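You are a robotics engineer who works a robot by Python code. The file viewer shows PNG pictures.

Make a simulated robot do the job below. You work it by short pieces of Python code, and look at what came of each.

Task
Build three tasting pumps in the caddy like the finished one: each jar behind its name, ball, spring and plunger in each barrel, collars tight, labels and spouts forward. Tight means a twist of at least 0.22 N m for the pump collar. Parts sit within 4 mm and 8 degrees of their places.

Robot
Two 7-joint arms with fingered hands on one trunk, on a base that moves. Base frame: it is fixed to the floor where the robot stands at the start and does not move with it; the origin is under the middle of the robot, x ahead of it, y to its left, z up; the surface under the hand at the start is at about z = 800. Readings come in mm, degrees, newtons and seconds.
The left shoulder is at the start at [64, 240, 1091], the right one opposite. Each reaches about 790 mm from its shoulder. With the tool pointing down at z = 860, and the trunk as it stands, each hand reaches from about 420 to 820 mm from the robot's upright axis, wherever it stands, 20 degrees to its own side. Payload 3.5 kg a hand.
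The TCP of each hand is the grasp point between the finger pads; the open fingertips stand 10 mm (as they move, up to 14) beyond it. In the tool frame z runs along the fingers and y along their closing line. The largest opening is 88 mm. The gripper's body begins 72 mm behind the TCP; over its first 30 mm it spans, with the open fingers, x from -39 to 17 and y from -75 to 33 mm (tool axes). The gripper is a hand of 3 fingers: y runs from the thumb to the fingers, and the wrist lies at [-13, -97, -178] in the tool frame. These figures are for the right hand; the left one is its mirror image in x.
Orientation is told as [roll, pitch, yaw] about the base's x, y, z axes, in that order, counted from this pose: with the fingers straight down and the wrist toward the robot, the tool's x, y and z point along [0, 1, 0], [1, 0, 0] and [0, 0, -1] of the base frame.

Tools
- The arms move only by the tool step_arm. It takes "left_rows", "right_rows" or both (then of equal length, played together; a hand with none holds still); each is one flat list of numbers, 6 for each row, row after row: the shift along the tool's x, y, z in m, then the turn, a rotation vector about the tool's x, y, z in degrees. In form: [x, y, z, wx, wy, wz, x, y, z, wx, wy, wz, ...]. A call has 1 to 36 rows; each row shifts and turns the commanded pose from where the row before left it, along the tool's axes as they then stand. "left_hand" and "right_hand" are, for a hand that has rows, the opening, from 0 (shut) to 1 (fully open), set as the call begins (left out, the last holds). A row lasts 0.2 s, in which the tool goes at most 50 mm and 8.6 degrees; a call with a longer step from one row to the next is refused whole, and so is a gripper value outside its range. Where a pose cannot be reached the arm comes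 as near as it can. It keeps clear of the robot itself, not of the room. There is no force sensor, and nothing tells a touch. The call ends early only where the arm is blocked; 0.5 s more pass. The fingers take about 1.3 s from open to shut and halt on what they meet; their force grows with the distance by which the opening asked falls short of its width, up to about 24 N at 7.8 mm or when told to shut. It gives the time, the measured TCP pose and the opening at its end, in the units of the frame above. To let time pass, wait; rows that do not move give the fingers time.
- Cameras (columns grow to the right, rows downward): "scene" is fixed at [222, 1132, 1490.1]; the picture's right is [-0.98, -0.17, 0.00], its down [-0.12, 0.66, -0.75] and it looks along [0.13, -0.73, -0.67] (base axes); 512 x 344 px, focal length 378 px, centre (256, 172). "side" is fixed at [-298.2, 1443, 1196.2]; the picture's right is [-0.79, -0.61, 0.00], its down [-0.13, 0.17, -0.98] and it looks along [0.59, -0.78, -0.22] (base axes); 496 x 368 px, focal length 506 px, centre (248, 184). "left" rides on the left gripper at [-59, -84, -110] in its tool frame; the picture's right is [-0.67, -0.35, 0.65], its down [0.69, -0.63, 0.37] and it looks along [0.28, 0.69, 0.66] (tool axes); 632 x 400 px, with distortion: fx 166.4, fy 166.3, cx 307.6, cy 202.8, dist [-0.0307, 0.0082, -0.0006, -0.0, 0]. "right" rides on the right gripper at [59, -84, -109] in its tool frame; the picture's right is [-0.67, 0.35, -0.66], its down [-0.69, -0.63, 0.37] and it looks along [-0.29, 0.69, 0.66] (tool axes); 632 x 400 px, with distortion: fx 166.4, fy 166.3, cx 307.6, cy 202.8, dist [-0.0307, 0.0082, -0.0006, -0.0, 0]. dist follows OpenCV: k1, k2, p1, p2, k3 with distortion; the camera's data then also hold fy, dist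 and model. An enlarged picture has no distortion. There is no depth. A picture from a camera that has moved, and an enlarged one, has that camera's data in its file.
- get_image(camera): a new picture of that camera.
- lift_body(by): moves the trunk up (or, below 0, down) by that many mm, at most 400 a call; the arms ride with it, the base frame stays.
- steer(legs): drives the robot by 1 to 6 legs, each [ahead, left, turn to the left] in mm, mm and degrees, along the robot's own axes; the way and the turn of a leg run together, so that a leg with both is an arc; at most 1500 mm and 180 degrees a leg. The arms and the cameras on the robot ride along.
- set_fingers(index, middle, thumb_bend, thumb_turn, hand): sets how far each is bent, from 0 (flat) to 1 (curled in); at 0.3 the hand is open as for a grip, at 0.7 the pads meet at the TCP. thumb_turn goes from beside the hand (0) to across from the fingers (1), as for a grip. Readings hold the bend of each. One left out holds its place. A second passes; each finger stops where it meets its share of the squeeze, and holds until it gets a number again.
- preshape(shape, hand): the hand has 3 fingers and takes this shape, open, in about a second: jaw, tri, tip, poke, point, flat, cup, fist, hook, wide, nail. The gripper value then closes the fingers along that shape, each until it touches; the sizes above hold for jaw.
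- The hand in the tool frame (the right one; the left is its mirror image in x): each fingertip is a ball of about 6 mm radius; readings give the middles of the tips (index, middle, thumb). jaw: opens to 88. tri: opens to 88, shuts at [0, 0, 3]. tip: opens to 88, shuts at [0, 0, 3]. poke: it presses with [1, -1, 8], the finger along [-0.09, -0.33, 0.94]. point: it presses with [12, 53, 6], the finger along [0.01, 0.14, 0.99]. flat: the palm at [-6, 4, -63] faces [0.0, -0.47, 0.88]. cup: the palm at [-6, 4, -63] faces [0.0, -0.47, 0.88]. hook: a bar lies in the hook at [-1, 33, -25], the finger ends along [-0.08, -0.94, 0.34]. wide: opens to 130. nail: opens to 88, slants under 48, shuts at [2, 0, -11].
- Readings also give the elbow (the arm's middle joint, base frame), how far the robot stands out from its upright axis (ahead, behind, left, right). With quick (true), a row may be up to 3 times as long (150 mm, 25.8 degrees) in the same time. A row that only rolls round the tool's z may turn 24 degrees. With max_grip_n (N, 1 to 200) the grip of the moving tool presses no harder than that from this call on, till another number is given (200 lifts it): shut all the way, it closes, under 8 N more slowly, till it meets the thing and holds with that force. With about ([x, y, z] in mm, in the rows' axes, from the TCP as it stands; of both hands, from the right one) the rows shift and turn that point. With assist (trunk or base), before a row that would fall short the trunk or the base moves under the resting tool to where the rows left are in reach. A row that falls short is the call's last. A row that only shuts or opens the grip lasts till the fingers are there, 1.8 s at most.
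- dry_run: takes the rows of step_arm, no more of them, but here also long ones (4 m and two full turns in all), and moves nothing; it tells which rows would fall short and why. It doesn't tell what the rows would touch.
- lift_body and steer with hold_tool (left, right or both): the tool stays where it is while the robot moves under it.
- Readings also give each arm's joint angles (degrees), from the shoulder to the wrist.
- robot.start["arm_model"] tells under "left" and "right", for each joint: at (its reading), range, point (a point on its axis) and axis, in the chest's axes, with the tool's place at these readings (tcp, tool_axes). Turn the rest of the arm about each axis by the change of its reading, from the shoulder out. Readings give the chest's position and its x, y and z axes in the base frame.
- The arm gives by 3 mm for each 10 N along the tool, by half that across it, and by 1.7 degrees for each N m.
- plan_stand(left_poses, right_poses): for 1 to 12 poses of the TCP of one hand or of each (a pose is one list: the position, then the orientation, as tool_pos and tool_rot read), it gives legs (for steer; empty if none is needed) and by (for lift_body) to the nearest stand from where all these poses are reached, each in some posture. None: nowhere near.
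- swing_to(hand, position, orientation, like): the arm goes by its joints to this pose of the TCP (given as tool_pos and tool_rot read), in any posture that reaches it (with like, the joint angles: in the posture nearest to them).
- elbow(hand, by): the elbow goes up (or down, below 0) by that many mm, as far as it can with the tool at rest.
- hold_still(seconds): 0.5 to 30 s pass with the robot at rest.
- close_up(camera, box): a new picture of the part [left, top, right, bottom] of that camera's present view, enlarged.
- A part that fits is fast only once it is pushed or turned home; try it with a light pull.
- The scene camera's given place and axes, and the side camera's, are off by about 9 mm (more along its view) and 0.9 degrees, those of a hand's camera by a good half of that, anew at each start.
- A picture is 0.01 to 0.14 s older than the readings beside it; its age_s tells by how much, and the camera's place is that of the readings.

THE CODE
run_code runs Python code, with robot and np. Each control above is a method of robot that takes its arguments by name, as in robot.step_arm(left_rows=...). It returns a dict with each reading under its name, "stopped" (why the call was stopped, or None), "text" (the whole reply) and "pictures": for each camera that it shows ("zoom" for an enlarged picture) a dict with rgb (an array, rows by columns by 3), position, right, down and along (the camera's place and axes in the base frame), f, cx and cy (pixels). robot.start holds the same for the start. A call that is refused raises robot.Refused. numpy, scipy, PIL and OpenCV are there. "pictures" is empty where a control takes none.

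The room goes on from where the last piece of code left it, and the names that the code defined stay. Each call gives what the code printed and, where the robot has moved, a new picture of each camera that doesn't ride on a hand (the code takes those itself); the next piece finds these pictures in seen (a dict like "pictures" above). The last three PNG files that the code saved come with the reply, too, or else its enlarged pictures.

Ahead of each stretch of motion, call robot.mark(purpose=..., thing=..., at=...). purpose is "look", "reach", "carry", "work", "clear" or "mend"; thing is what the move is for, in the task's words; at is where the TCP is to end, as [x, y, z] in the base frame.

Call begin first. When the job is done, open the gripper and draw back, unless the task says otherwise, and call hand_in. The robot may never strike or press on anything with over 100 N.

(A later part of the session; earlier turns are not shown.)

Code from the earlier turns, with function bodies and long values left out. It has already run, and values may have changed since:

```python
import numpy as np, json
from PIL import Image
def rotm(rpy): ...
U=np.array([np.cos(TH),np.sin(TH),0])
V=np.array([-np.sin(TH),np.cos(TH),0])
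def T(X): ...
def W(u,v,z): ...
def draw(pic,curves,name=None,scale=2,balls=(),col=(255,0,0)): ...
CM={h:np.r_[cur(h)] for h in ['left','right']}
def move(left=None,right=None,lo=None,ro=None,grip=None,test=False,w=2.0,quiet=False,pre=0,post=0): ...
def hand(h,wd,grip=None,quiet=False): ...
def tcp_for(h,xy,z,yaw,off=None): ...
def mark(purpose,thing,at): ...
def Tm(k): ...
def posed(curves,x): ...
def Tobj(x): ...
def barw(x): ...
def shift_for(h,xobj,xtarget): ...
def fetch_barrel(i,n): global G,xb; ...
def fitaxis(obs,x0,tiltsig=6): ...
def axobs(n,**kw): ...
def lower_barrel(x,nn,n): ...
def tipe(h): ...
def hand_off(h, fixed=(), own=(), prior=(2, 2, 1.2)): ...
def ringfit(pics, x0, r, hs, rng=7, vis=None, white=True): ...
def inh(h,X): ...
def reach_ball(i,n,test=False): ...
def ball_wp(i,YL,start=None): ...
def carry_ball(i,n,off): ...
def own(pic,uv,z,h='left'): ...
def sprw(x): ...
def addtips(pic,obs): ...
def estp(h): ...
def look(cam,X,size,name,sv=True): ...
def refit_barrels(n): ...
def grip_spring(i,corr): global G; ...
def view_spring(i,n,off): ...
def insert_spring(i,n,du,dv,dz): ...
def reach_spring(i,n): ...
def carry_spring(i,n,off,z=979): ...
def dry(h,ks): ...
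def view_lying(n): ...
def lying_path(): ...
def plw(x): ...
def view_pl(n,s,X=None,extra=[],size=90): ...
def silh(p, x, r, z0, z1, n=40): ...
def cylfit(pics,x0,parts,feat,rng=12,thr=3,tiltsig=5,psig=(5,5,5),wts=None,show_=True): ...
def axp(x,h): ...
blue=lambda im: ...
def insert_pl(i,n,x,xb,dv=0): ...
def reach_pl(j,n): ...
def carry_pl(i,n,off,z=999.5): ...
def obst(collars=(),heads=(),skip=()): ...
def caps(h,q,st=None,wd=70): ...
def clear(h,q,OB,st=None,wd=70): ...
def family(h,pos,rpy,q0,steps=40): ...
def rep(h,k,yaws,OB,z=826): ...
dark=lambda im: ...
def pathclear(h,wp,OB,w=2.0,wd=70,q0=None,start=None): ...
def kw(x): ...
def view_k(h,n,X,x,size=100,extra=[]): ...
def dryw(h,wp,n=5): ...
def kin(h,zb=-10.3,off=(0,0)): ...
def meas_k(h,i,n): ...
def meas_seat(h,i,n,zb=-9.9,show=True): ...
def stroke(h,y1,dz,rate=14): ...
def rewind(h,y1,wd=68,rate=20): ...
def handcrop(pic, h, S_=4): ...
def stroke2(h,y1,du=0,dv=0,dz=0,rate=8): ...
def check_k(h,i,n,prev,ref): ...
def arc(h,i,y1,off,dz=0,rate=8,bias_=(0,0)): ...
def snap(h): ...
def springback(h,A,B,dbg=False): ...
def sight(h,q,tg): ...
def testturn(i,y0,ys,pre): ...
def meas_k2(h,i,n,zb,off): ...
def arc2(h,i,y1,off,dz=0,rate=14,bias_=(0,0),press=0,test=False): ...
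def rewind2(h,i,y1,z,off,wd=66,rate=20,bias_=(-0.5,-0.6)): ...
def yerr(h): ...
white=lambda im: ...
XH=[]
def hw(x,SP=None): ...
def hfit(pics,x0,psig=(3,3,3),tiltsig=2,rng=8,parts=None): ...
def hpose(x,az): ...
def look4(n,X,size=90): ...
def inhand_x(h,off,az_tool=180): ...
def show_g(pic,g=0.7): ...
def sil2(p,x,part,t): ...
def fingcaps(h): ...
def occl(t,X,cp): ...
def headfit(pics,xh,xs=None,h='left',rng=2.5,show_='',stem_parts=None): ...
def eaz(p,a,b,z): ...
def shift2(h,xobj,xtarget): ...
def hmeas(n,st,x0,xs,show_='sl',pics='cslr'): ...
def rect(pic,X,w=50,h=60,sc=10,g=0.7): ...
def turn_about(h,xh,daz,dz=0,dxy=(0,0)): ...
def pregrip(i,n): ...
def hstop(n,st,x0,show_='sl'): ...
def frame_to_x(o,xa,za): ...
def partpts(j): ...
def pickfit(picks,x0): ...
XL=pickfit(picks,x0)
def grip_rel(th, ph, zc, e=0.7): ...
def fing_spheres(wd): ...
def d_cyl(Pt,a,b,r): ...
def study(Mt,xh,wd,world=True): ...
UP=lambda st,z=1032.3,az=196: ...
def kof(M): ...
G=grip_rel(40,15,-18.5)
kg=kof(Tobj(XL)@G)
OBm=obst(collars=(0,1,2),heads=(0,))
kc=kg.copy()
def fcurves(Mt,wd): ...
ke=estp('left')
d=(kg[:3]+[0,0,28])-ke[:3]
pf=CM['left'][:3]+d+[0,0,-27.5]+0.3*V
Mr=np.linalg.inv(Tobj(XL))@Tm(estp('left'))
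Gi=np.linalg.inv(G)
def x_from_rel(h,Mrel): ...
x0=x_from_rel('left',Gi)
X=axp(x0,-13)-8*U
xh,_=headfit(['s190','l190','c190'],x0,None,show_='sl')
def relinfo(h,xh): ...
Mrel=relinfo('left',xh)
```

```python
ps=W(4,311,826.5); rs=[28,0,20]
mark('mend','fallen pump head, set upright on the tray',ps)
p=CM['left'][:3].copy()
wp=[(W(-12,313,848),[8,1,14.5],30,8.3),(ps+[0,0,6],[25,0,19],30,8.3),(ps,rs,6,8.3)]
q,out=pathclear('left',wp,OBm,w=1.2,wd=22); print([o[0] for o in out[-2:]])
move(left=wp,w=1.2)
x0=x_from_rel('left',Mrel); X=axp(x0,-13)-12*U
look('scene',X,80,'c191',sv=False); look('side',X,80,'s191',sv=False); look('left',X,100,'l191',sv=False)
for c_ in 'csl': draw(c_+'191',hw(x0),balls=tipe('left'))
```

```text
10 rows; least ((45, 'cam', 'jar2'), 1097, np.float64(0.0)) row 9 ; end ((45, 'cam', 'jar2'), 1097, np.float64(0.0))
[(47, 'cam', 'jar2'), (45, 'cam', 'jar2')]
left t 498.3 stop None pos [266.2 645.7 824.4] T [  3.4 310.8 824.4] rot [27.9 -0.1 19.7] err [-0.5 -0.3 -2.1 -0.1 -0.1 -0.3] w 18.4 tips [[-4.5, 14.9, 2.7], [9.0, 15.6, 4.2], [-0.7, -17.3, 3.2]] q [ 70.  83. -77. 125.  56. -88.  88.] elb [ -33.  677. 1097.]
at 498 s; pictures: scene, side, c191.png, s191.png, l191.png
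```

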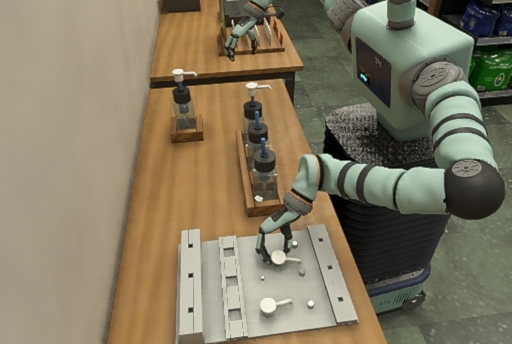

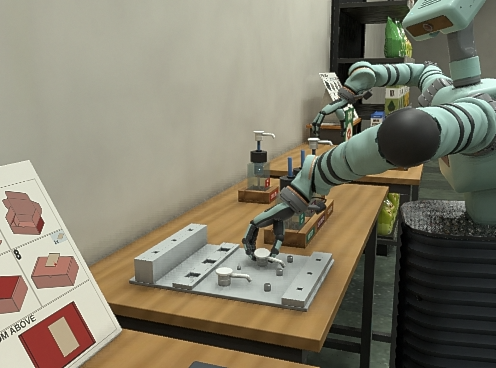

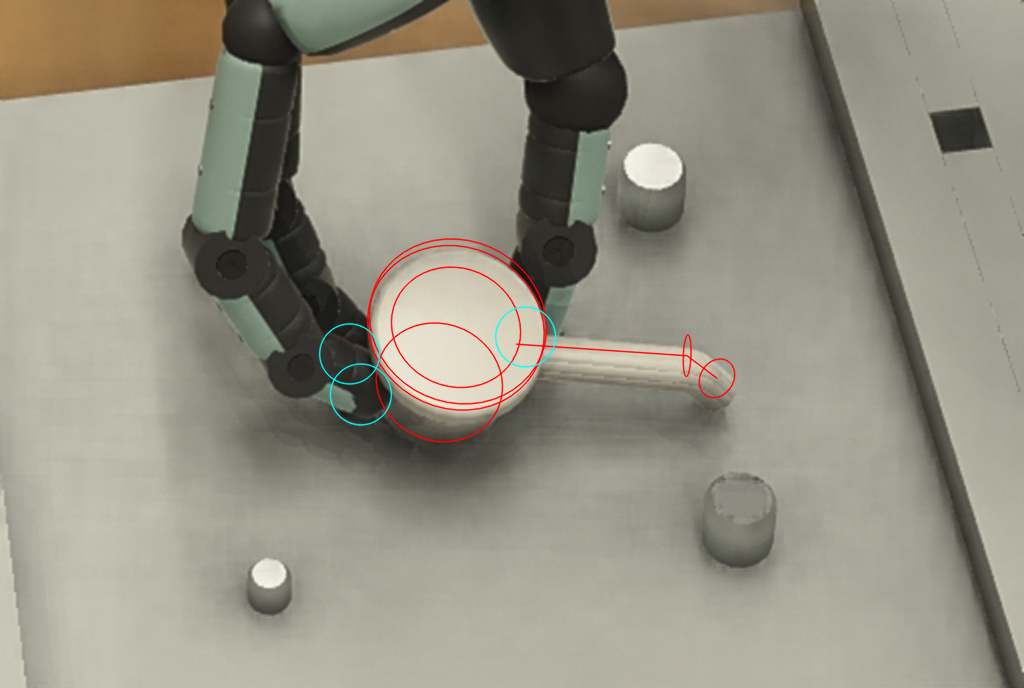

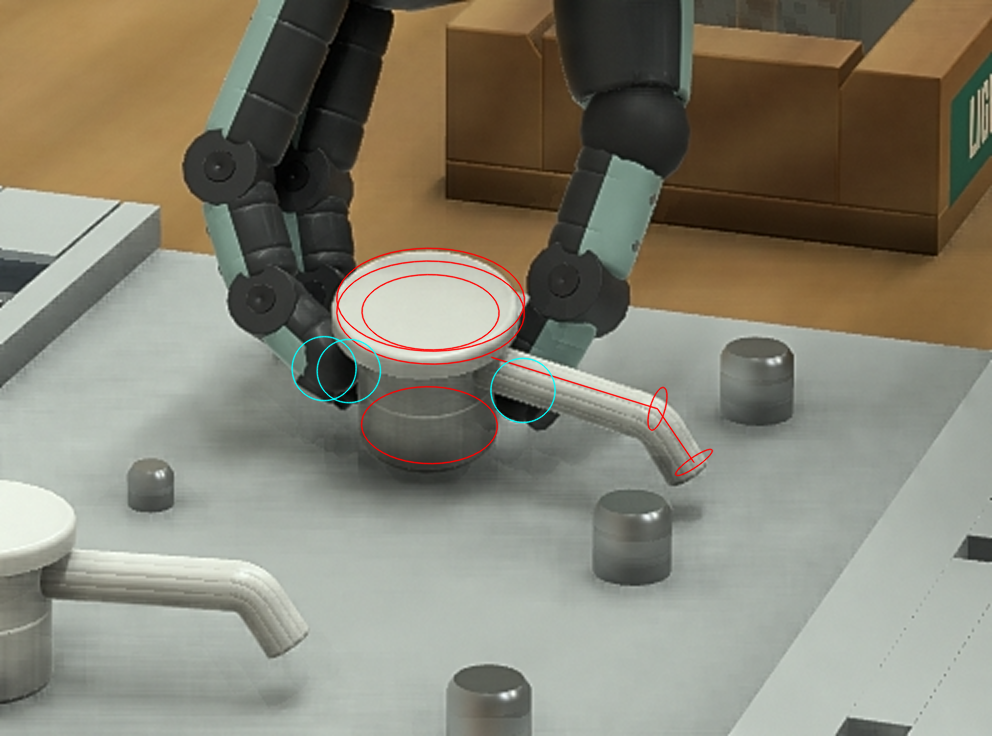

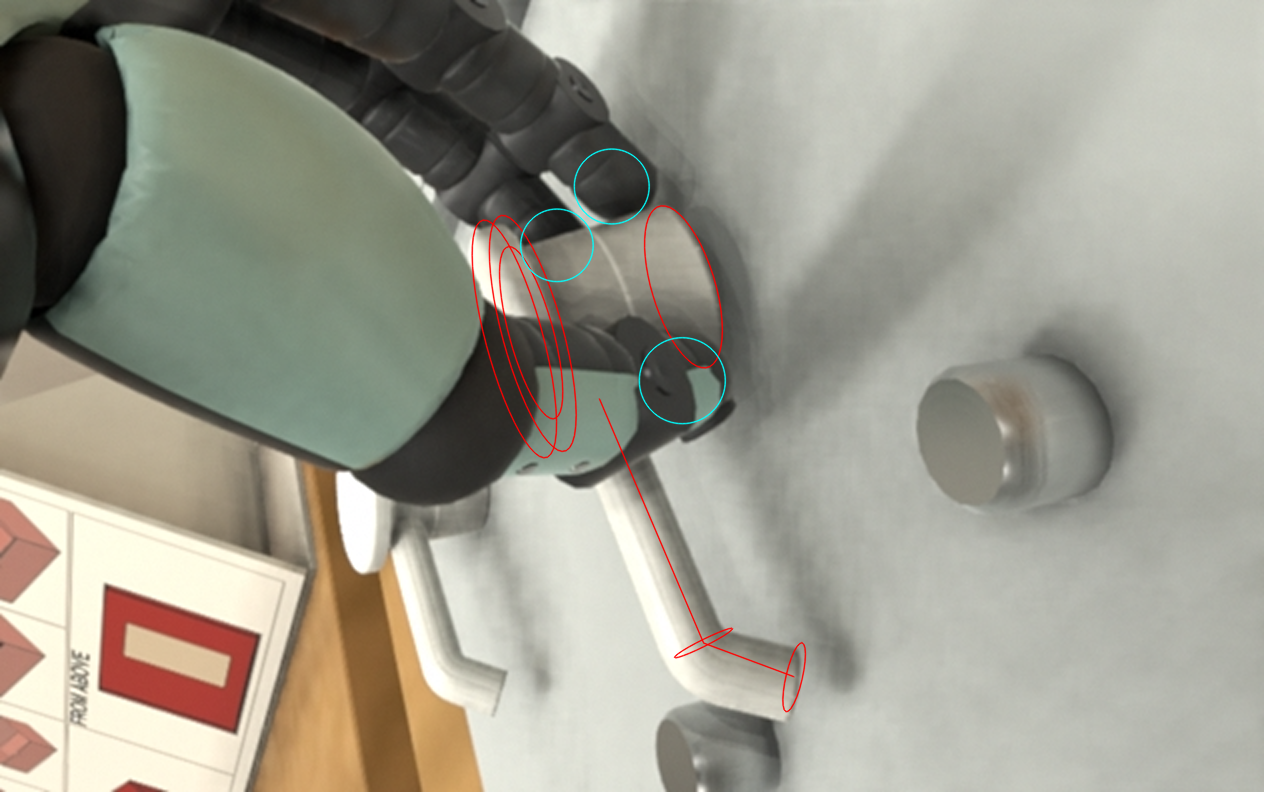

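```python
picks=[('c191',0,[(369,330),(400,266),(455,247),(515,272),(547,335),(525,398)]),('c191',1,[(390,405),(410,430),(445,441),(480,433)]),('c191',2,[(570,337),(670,346),(570,381),(670,391)]),
('s191',0,[(332,308),(360,267),(425,251),(490,266),(526,305)]),('s191',1,[(359,400),(360,435),(425,472),(470,462),(495,425)]),('s191',2,[(540,361),(640,396),(530,402),(625,435)]),
('l191',1,[(560,238),(640,213),(695,240),(722,310)]),('l191',2,[(610,510),(660,635),(660,480),(710,600)]),('l191',0,[(458,235),(480,221)])]
xh=pickfit(picks,x0); Mrel=relinfo('left',xh)
print('lowest',[posed([partpts(j)],xh)[0][:,2].min().round(1) for j in range(4)],'bottom',T(axp(xh,-26.3)),study(Tm(estp('left')),xh,20))
for c_ in 'csl': draw(c_+'191',hw(xh),balls=tipe('left'))
```

```text
rms px 3.96 top [  1.8 320.3 839.6] axis [-0.072  0.257  0.964] spout [-0.975  0.185 -0.123]
thumb line [ -2.1   2.5 -18.7] theta 46.8 phi 15.0 skew -3.3
lowest [np.float64(832.0), np.float64(811.1), np.float64(821.7), np.float64(814.2)] bottom [  3.7 313.5 814.2] {'Tcap': 2.2, 'Tbody': -2.4, 'Tspout': 1.4, 'floor': 4.2, 'peg': 28.0, 'Fcap': 4.5, 'Fbody': 0.8}
at 498 s; pictures: c191.png, s191.png, l191.png
```

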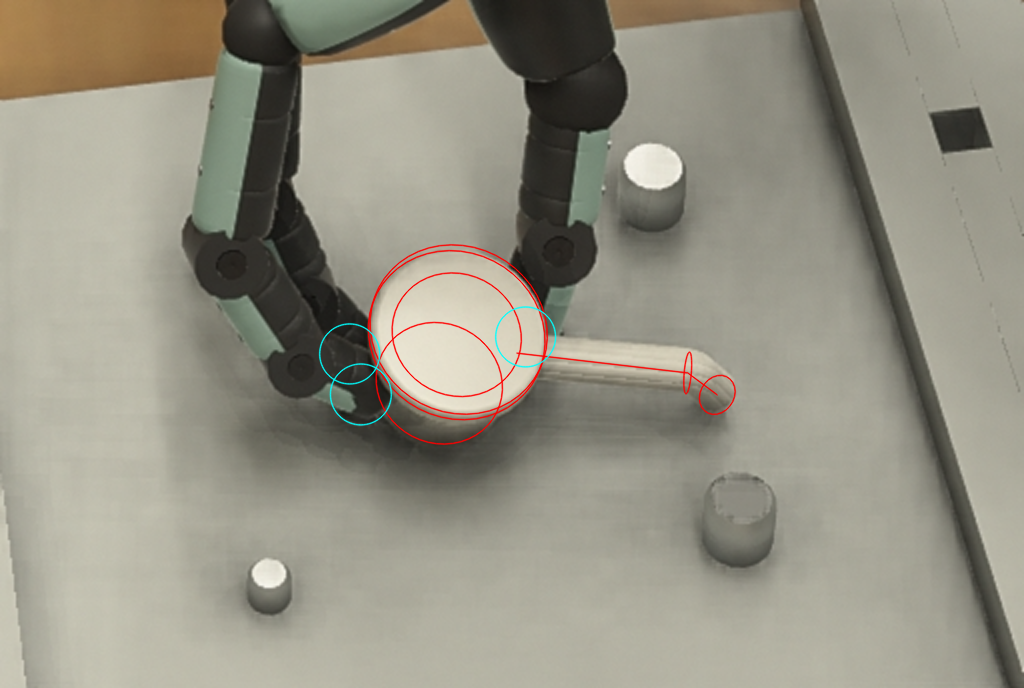

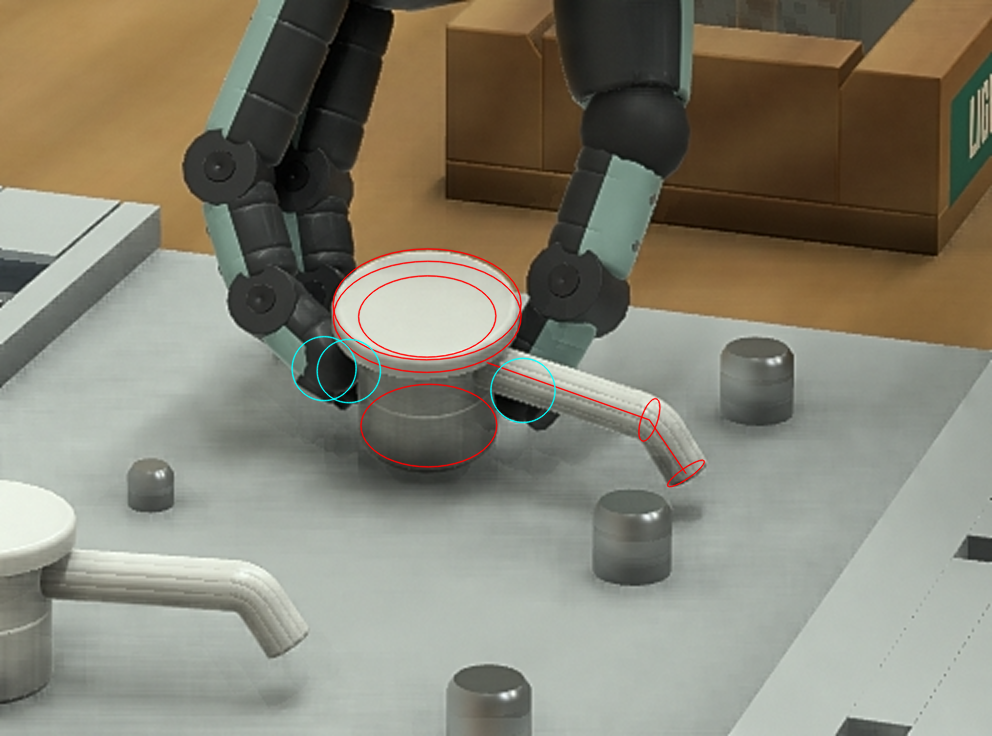

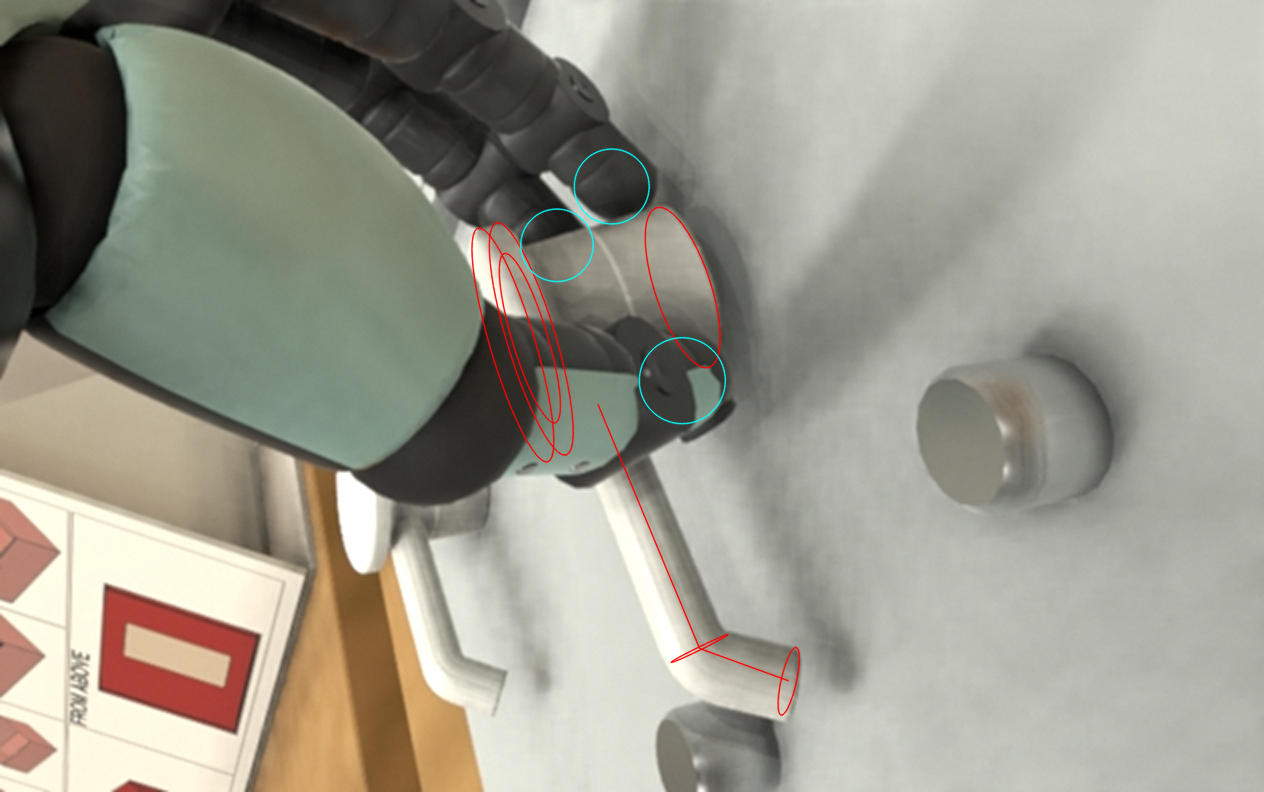

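```python
za=np.array([0,0,1.])+np.tan(np.radians(5))*V-np.tan(np.radians(1.5))*U; za/=np.linalg.norm(za)
tg=frame_to_x(W(3.7,313.5,811.0)+26.3*za,Tobj(xh)[:3,0],za)
k1=shift2('left',xh,tg); print(T(k1[:3]),k1[3:])
Me=Tobj(tg)@Mrel_inv if False else Tobj(tg)@np.linalg.inv(Mrel)
print(study(Me,tg,20),study(Me,tg,36)['floor'])
q,out=pathclear('left',[(k1[:3],k1[3:],3,6)],OBm,w=1.2,wd=22)
move(left=[(k1[:3],k1[3:],3,6)],w=1.2)
hand('left',36)
X=W(-8,313,822)
look('scene',X,80,'c192',sv=False); look('side',X,80,'s192',sv=False); look('left',X,100,'l192',sv=False)
xh,_=headfit(['c192','s192','l192'],np.r_[W(3.7,314,835.5),0,0,186],None,show_='csl',rng=4)
```

```text
[  4.6 308.9 822.6] [38.03379128  2.16887986 20.57975899]
{'Tcap': 2.2, 'Tbody': -2.4, 'Tspout': 1.4, 'floor': -0.2, 'peg': 23.9, 'Fcap': 4.5, 'Fbody': 0.8} -0.5
3 rows; least ((32, 'cam', 'jar2'), 1080, np.float64(0.0)) row 2 ; end ((32, 'cam', 'jar2'), 1080, np.float64(0.0))
left t 500.0 stop None pos [268.1 642.  821.6] T [  4.2 306.8 821.6] rot [38.1  2.3 20.1] err [ 0.2 -2.2 -1.   0.1  0.1 -0.5] w 18.5 tips [[-4.5, 14.9, 2.7], [9.0, 15.6, 4.2], [-0.7, -17.3, 3.2]] q [  72.   77.  -81.  124.   59. -103.   92.] elb [   1.  674. 1084.]
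left t 501.4 stop None pos [268.1 643.  821.6] T [  4.5 307.7 821.6] rot [38.2  2.  20.5] err [ 0.2 -1.2 -1.   0.2 -0.2 -0.1] w 36.3 tips [[-3.5, 29.0, 3.1], [9.4, 24.5, 3.7], [-0.8, -24.7, 2.8]] q [  72.   76.  -81.  124.   59. -103.   92.] elb [  -1.  672. 1083.]
head top [  3.1 314.1 835.7] bottom [  2.9 313.7 809.4] lean u,v 0.5 0.9 spout az 187.0 n {'c192': [77, 0], 's192': [111, 0], 'l192': [44, 0]} off {'l192': array([-0.7,  0.7, -0.3])}
in hand [13.1 -1.9 -7.7]
at 501 s; pictures: scene, side, c192.png, s192.png, l192.png
```

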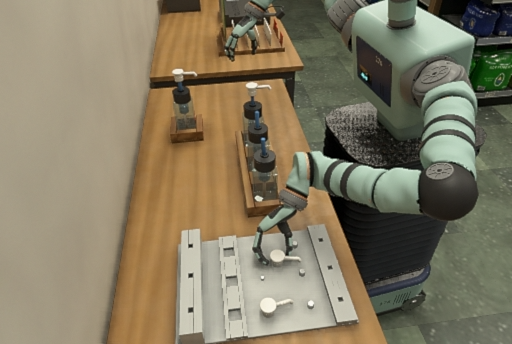

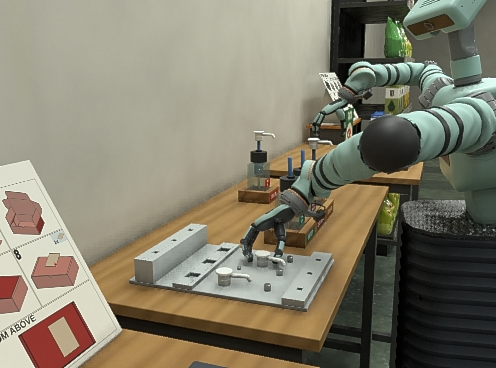

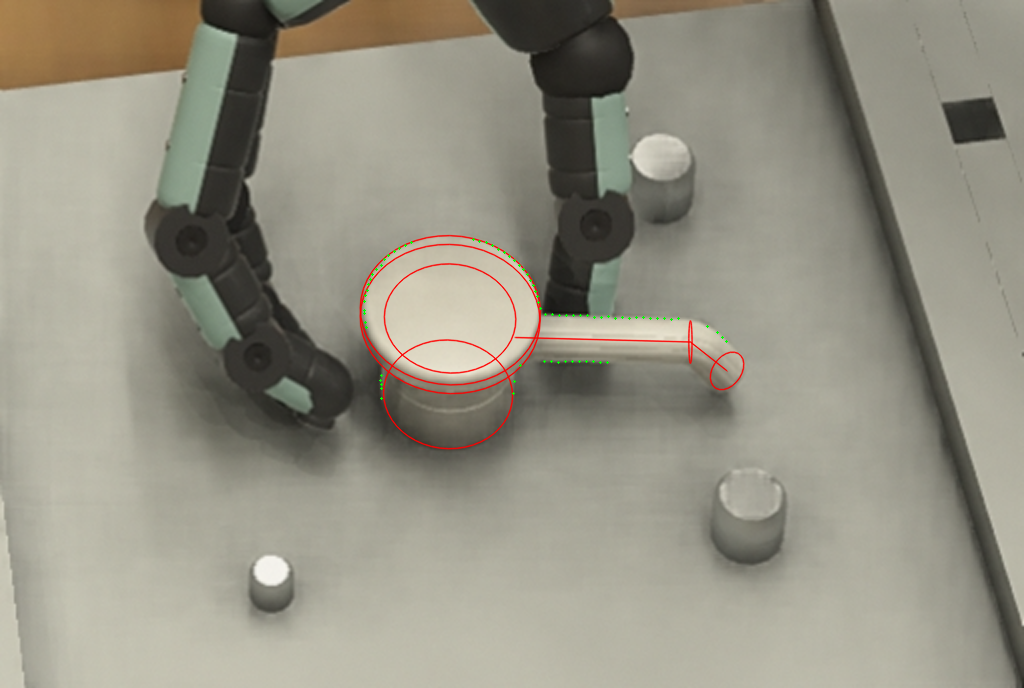

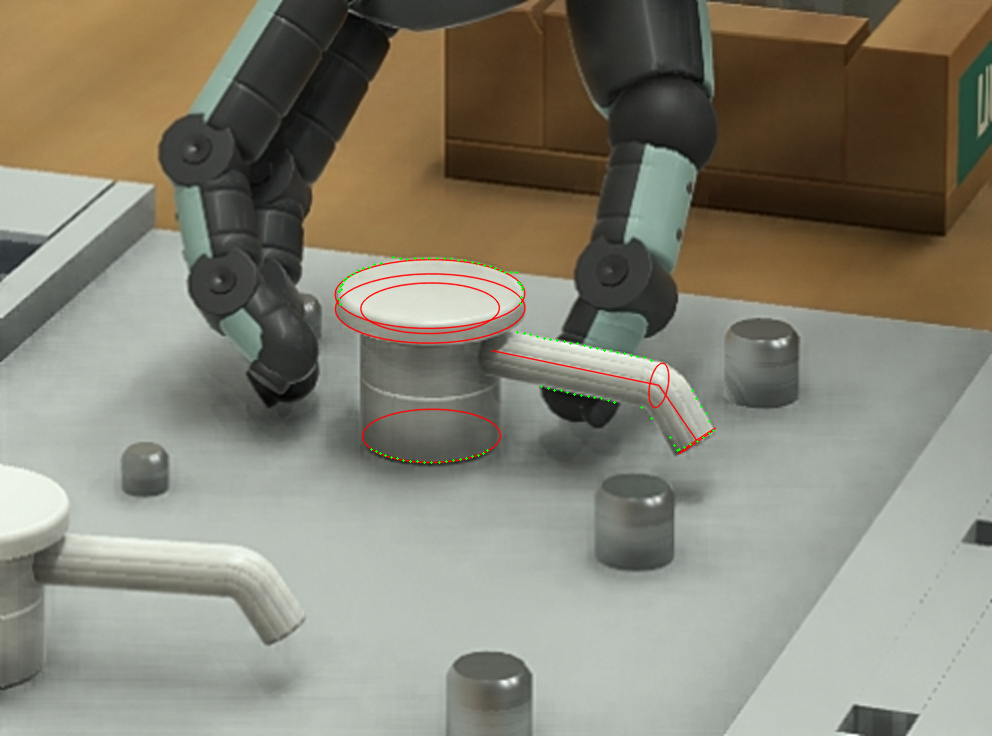

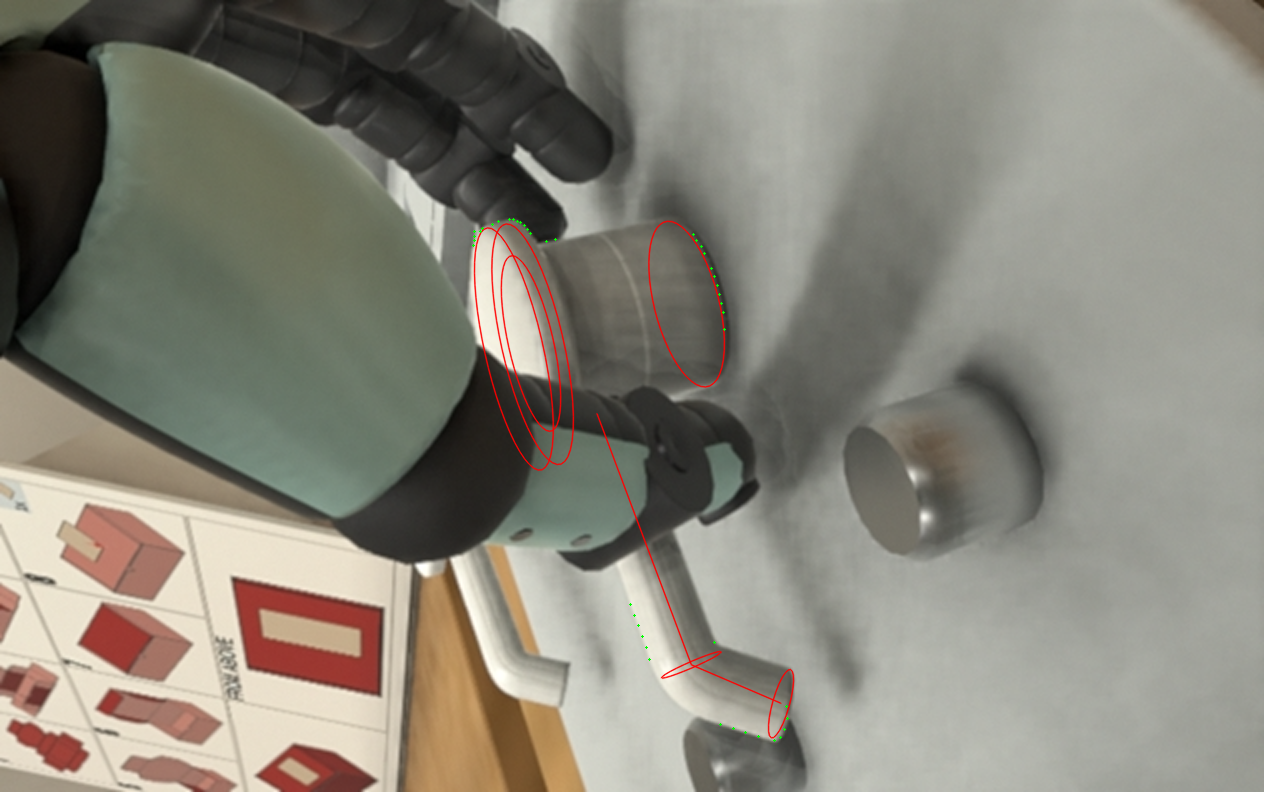

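```python
XH[1]=np.r_[xh[:2],835.5,0,0,187.0]; i=1; y=-70
pg=tcp_for('left',XH[i][:2],822.6,y,off=[1.0,0,0])-1.2*U+1.1*V
p=CM['left'][:3].copy(); r_=CM['left'][3:].copy(); zt=rotm(r_)[:,2]
wp=[(p-26*zt+[0,0,4],r_,12),(W(2,305,872),[15,0,-10],25,8.3),(pg+[0,0,50],[0,0,-55],25,8.3),(pg+[0,0,34],y,14,8.3)]
q,out=pathclear('left',wp,OBm,wd=46); print([o[0][0] for o in out],q.round())
mark('mend','pump head, gripped anew from above',pg)
move(left=wp,lo=46)
o=pregrip(1,'193')
```

```text
17 rows; least ((25, 'cam', 'jar2'), 1092, np.float64(0.0)) row 2 ; end ((110, 'fing', 'jar2'), 1094, np.float64(0.0))
[31, 28, 25, 34, 54, 77, 101, 113, 117, 115, 114, 113, 112, 111, 111, 110, 110] [ 66.  82. -63.  82. 156. -87. -63.]
left t 505.8 stop None pos [262.4 647.9 854.8] T [  0.5 314.  854.8] rot [  0.   -0.1 -70.2] err [-0.1 -1.2 -1.8  0.  -0.1 -0.2] w 46.6 tips [[-4.6, 29.9, 3.1], [9.1, 29.4, 2.4], [0.0, -30.3, 1.7]] q [ 72.  84. -72.  84. 159. -83. -67.] elb [ -28.  677. 1110.]
fit [  4.2 314.1 835.5] [-0. -0.] n {'l193': 24} med 0.14 dil [1.]
in hand: hand camera [ 2.8  0.8 19. ] fixed cameras [ 1.8  0.7 19. ]
at 506 s; pictures: scene, side, s193.png, l193.png
```

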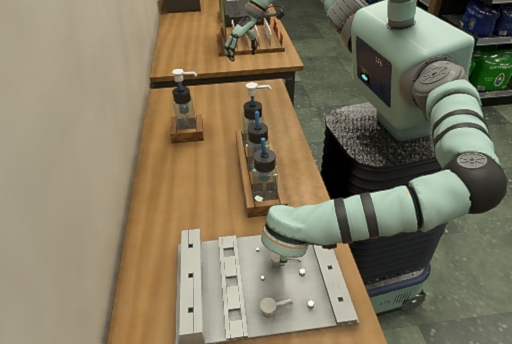

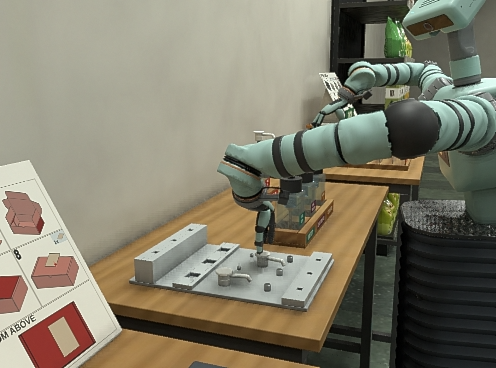

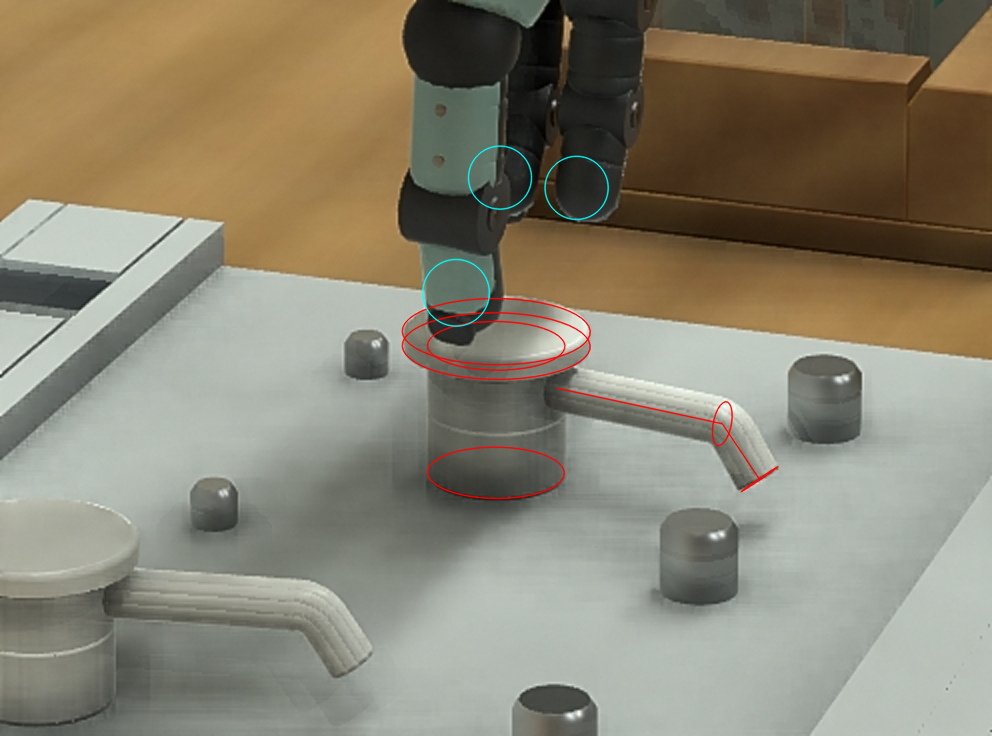

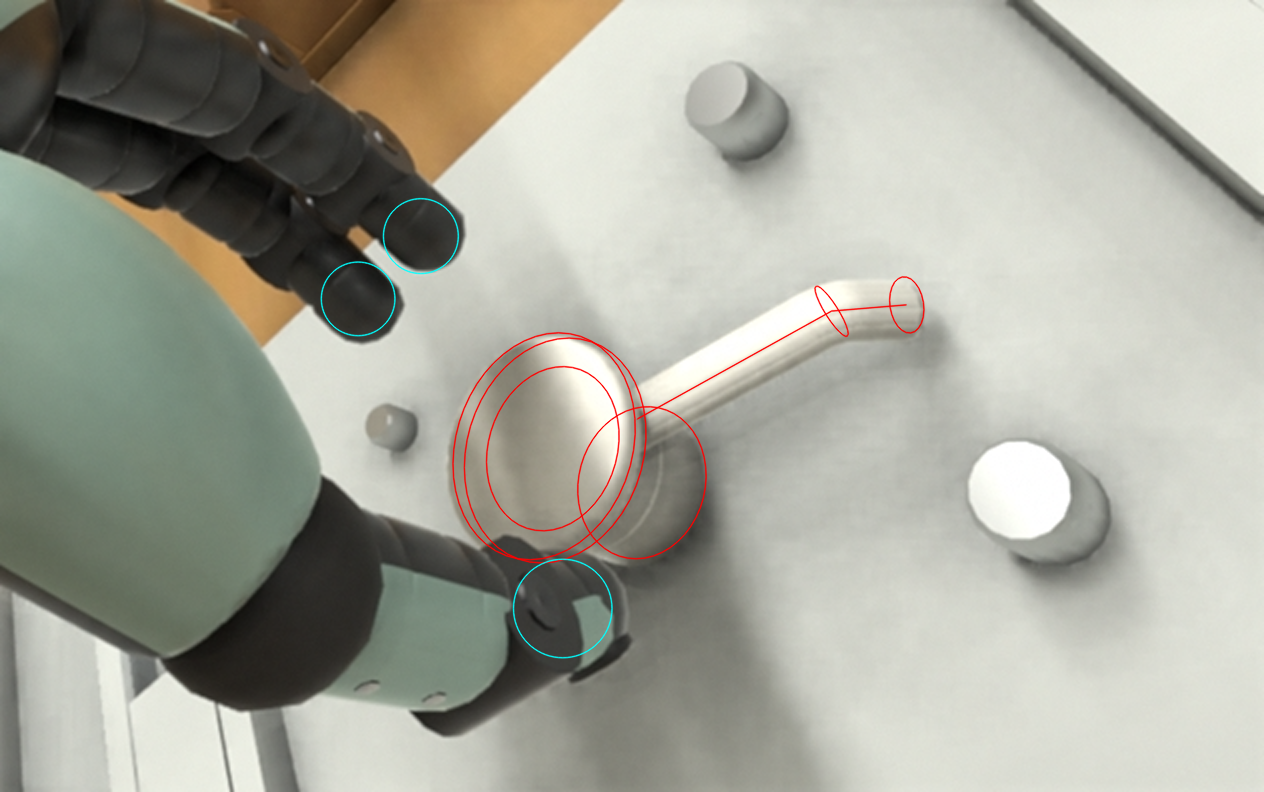

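```python
p=CM['left'][:3]+rotm([0,0,y])@[1.1,0.6,0]; p[2]=822.6
move(left=[(p+[0,0,14],y,14),(p,y,8)])
o=pregrip(1,'194')
```

```text
left t 507.3 stop None pos [264.1 647.7 821.3] T [  2.  313.4 821.3] rot [  0.1  -0.1 -70.2] err [ 0.3 -1.2 -1.3  0.1 -0.1 -0.2] w 46.6 tips [[-4.6, 29.9, 3.1], [9.1, 29.4, 2.4], [0.0, -30.3, 1.7]] q [ 69.  81. -72.  82. 157. -80. -70.] elb [ -24.  675. 1091.]
fit [  4.4 313.5 835.5] [-0. -0.] n {'l194': 30} med 0.12 dil [1.1]
in hand: hand camera [  1.6   0.5 -14.4] fixed cameras [  0.4  -0.2 -14.4]
at 507 s; pictures: scene, side, s194.png, l194.png
```

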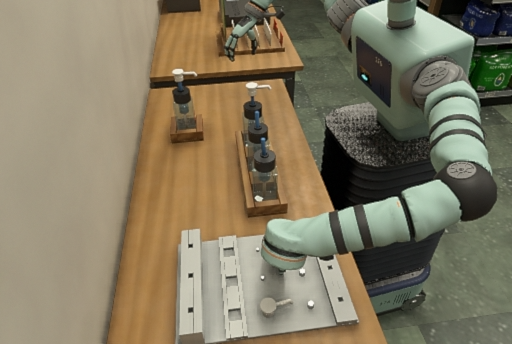

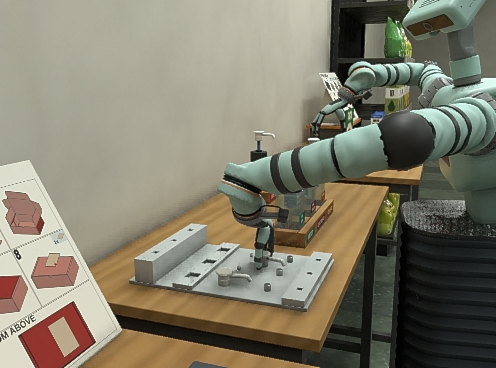

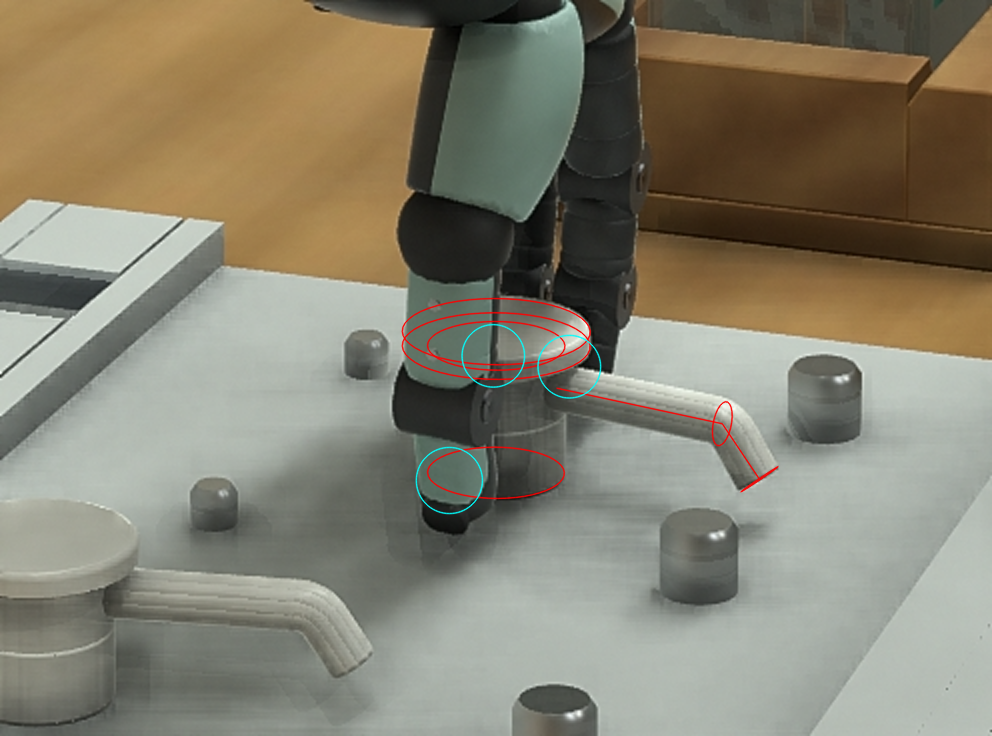

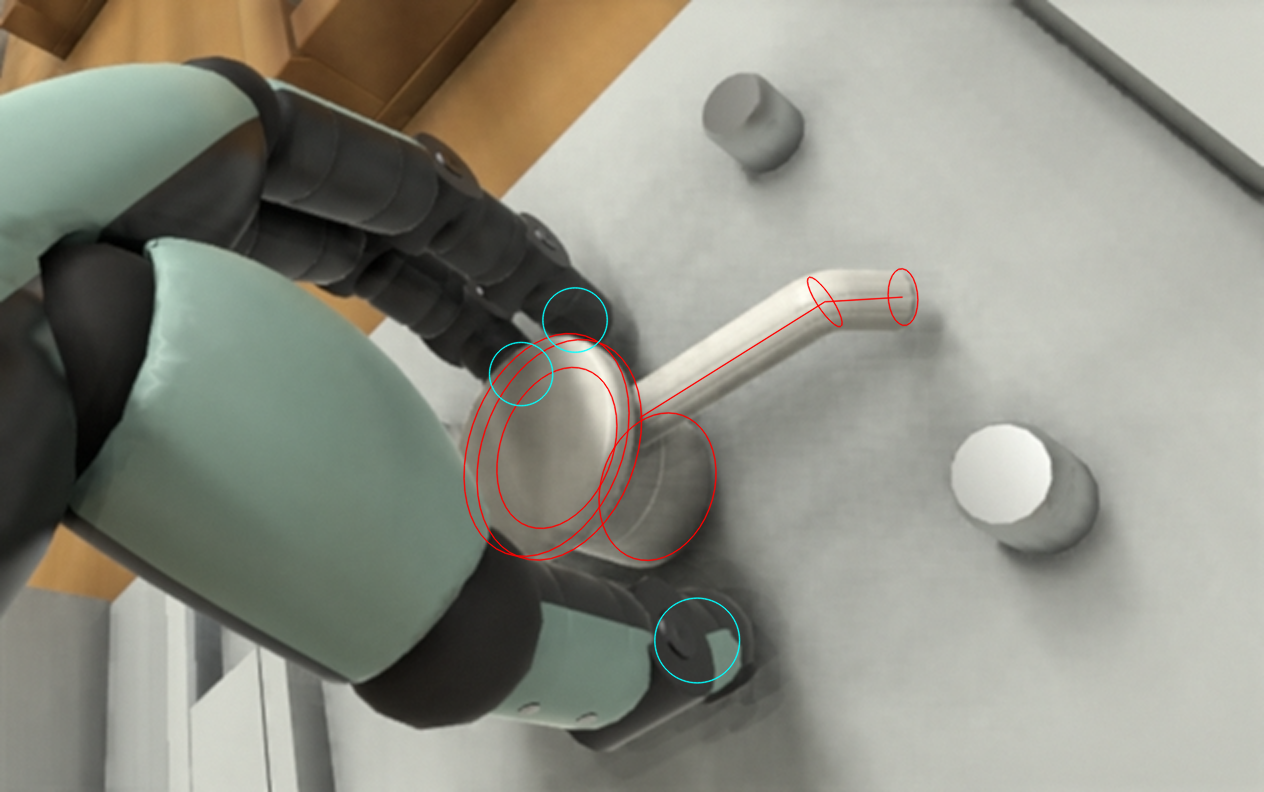

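```python
hand('left',18.0,grip=200)
X=XH[i][:3]+[0,0,-8]
look('side',X,90,'s195',sv=False); look('left',X-12*U,90,'l195',sv=False)
xh,_=headfit(['s195','l195'],XH[i]+[0,0,0.5,0,0,0],None); print(inh('left',axp(xh,-18)).round(1))
mark('carry','pump head onto the black vinegar pump',W(2,0,1001))
move(left=[(CM['left'][:3]+[0,0,22],y,9)])
X=X+[0,0,22]; look('side',X,90,'s196',sv=False); look('left',X-12*U,90,'l196',sv=False)
xh,_=headfit(['s196','l196'],xh+[0,0,22,0,0,0],None,show_='sl'); print(inh('left',axp(xh,-18)).round(1))
Image.fromarray(np.hstack([handcrop('l195','left'),handcrop('l196','left')])).save('cmp.png')
```

```text
left t 508.6 stop None pos [264.  647.7 821.4] T [  1.9 313.4 821.4] rot [  0.1  -0.1 -70.2] err [ 0.2 -1.2 -1.2  0.1 -0.1 -0.2] w 18.6 tips [[-4.5, 13.8, 3.2], [10.4, 15.4, 2.9], [0.1, -15.1, 1.6]] q [ 69.  81. -72.  82. 157. -80. -70.] elb [ -24.  675. 1091.]
head top [  3.5 313.1 836.1] bottom [  3.2 313.9 809.9] lean u,v 0.6 -1.7 spout az 188.4 n {'s195': [77, 0], 'l195': [59, 0]} off {'l195': array([-0.8, -0.3, -0.5])}
in hand [  0.7   0.8 -15. ]
[0.5 0.3 3. ]
left t 510.1 stop None pos [263.2 647.6 841.4] T [  1.1 313.5 841.4] rot [  0.1  -0.1 -70.2] err [-0.6 -1.3 -3.2  0.1 -0.1 -0.2] w 17.6 tips [[-5.1, 14.4, 4.3], [9.3, 15.4, 4.2], [0.4, -16.8, 3.3]] q [ 70.  83. -72.  84. 158. -82. -68.] elb [ -28.  679. 1104.]
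head top [  3.  313.5 857.2] bottom [  3.6 314.3 830.9] lean u,v -1.2 -1.9 spout az 188.6 n {'s196': [87, 0], 'l196': [68, 0]} off {'l196': array([-0.4, -0.3, -0.2])}
in hand [  0.7   0.1 -14.9]
[ 1.1 -0.5  3. ]
at 510 s; pictures: scene, side, s196.png, l196.png, cmp.png
```

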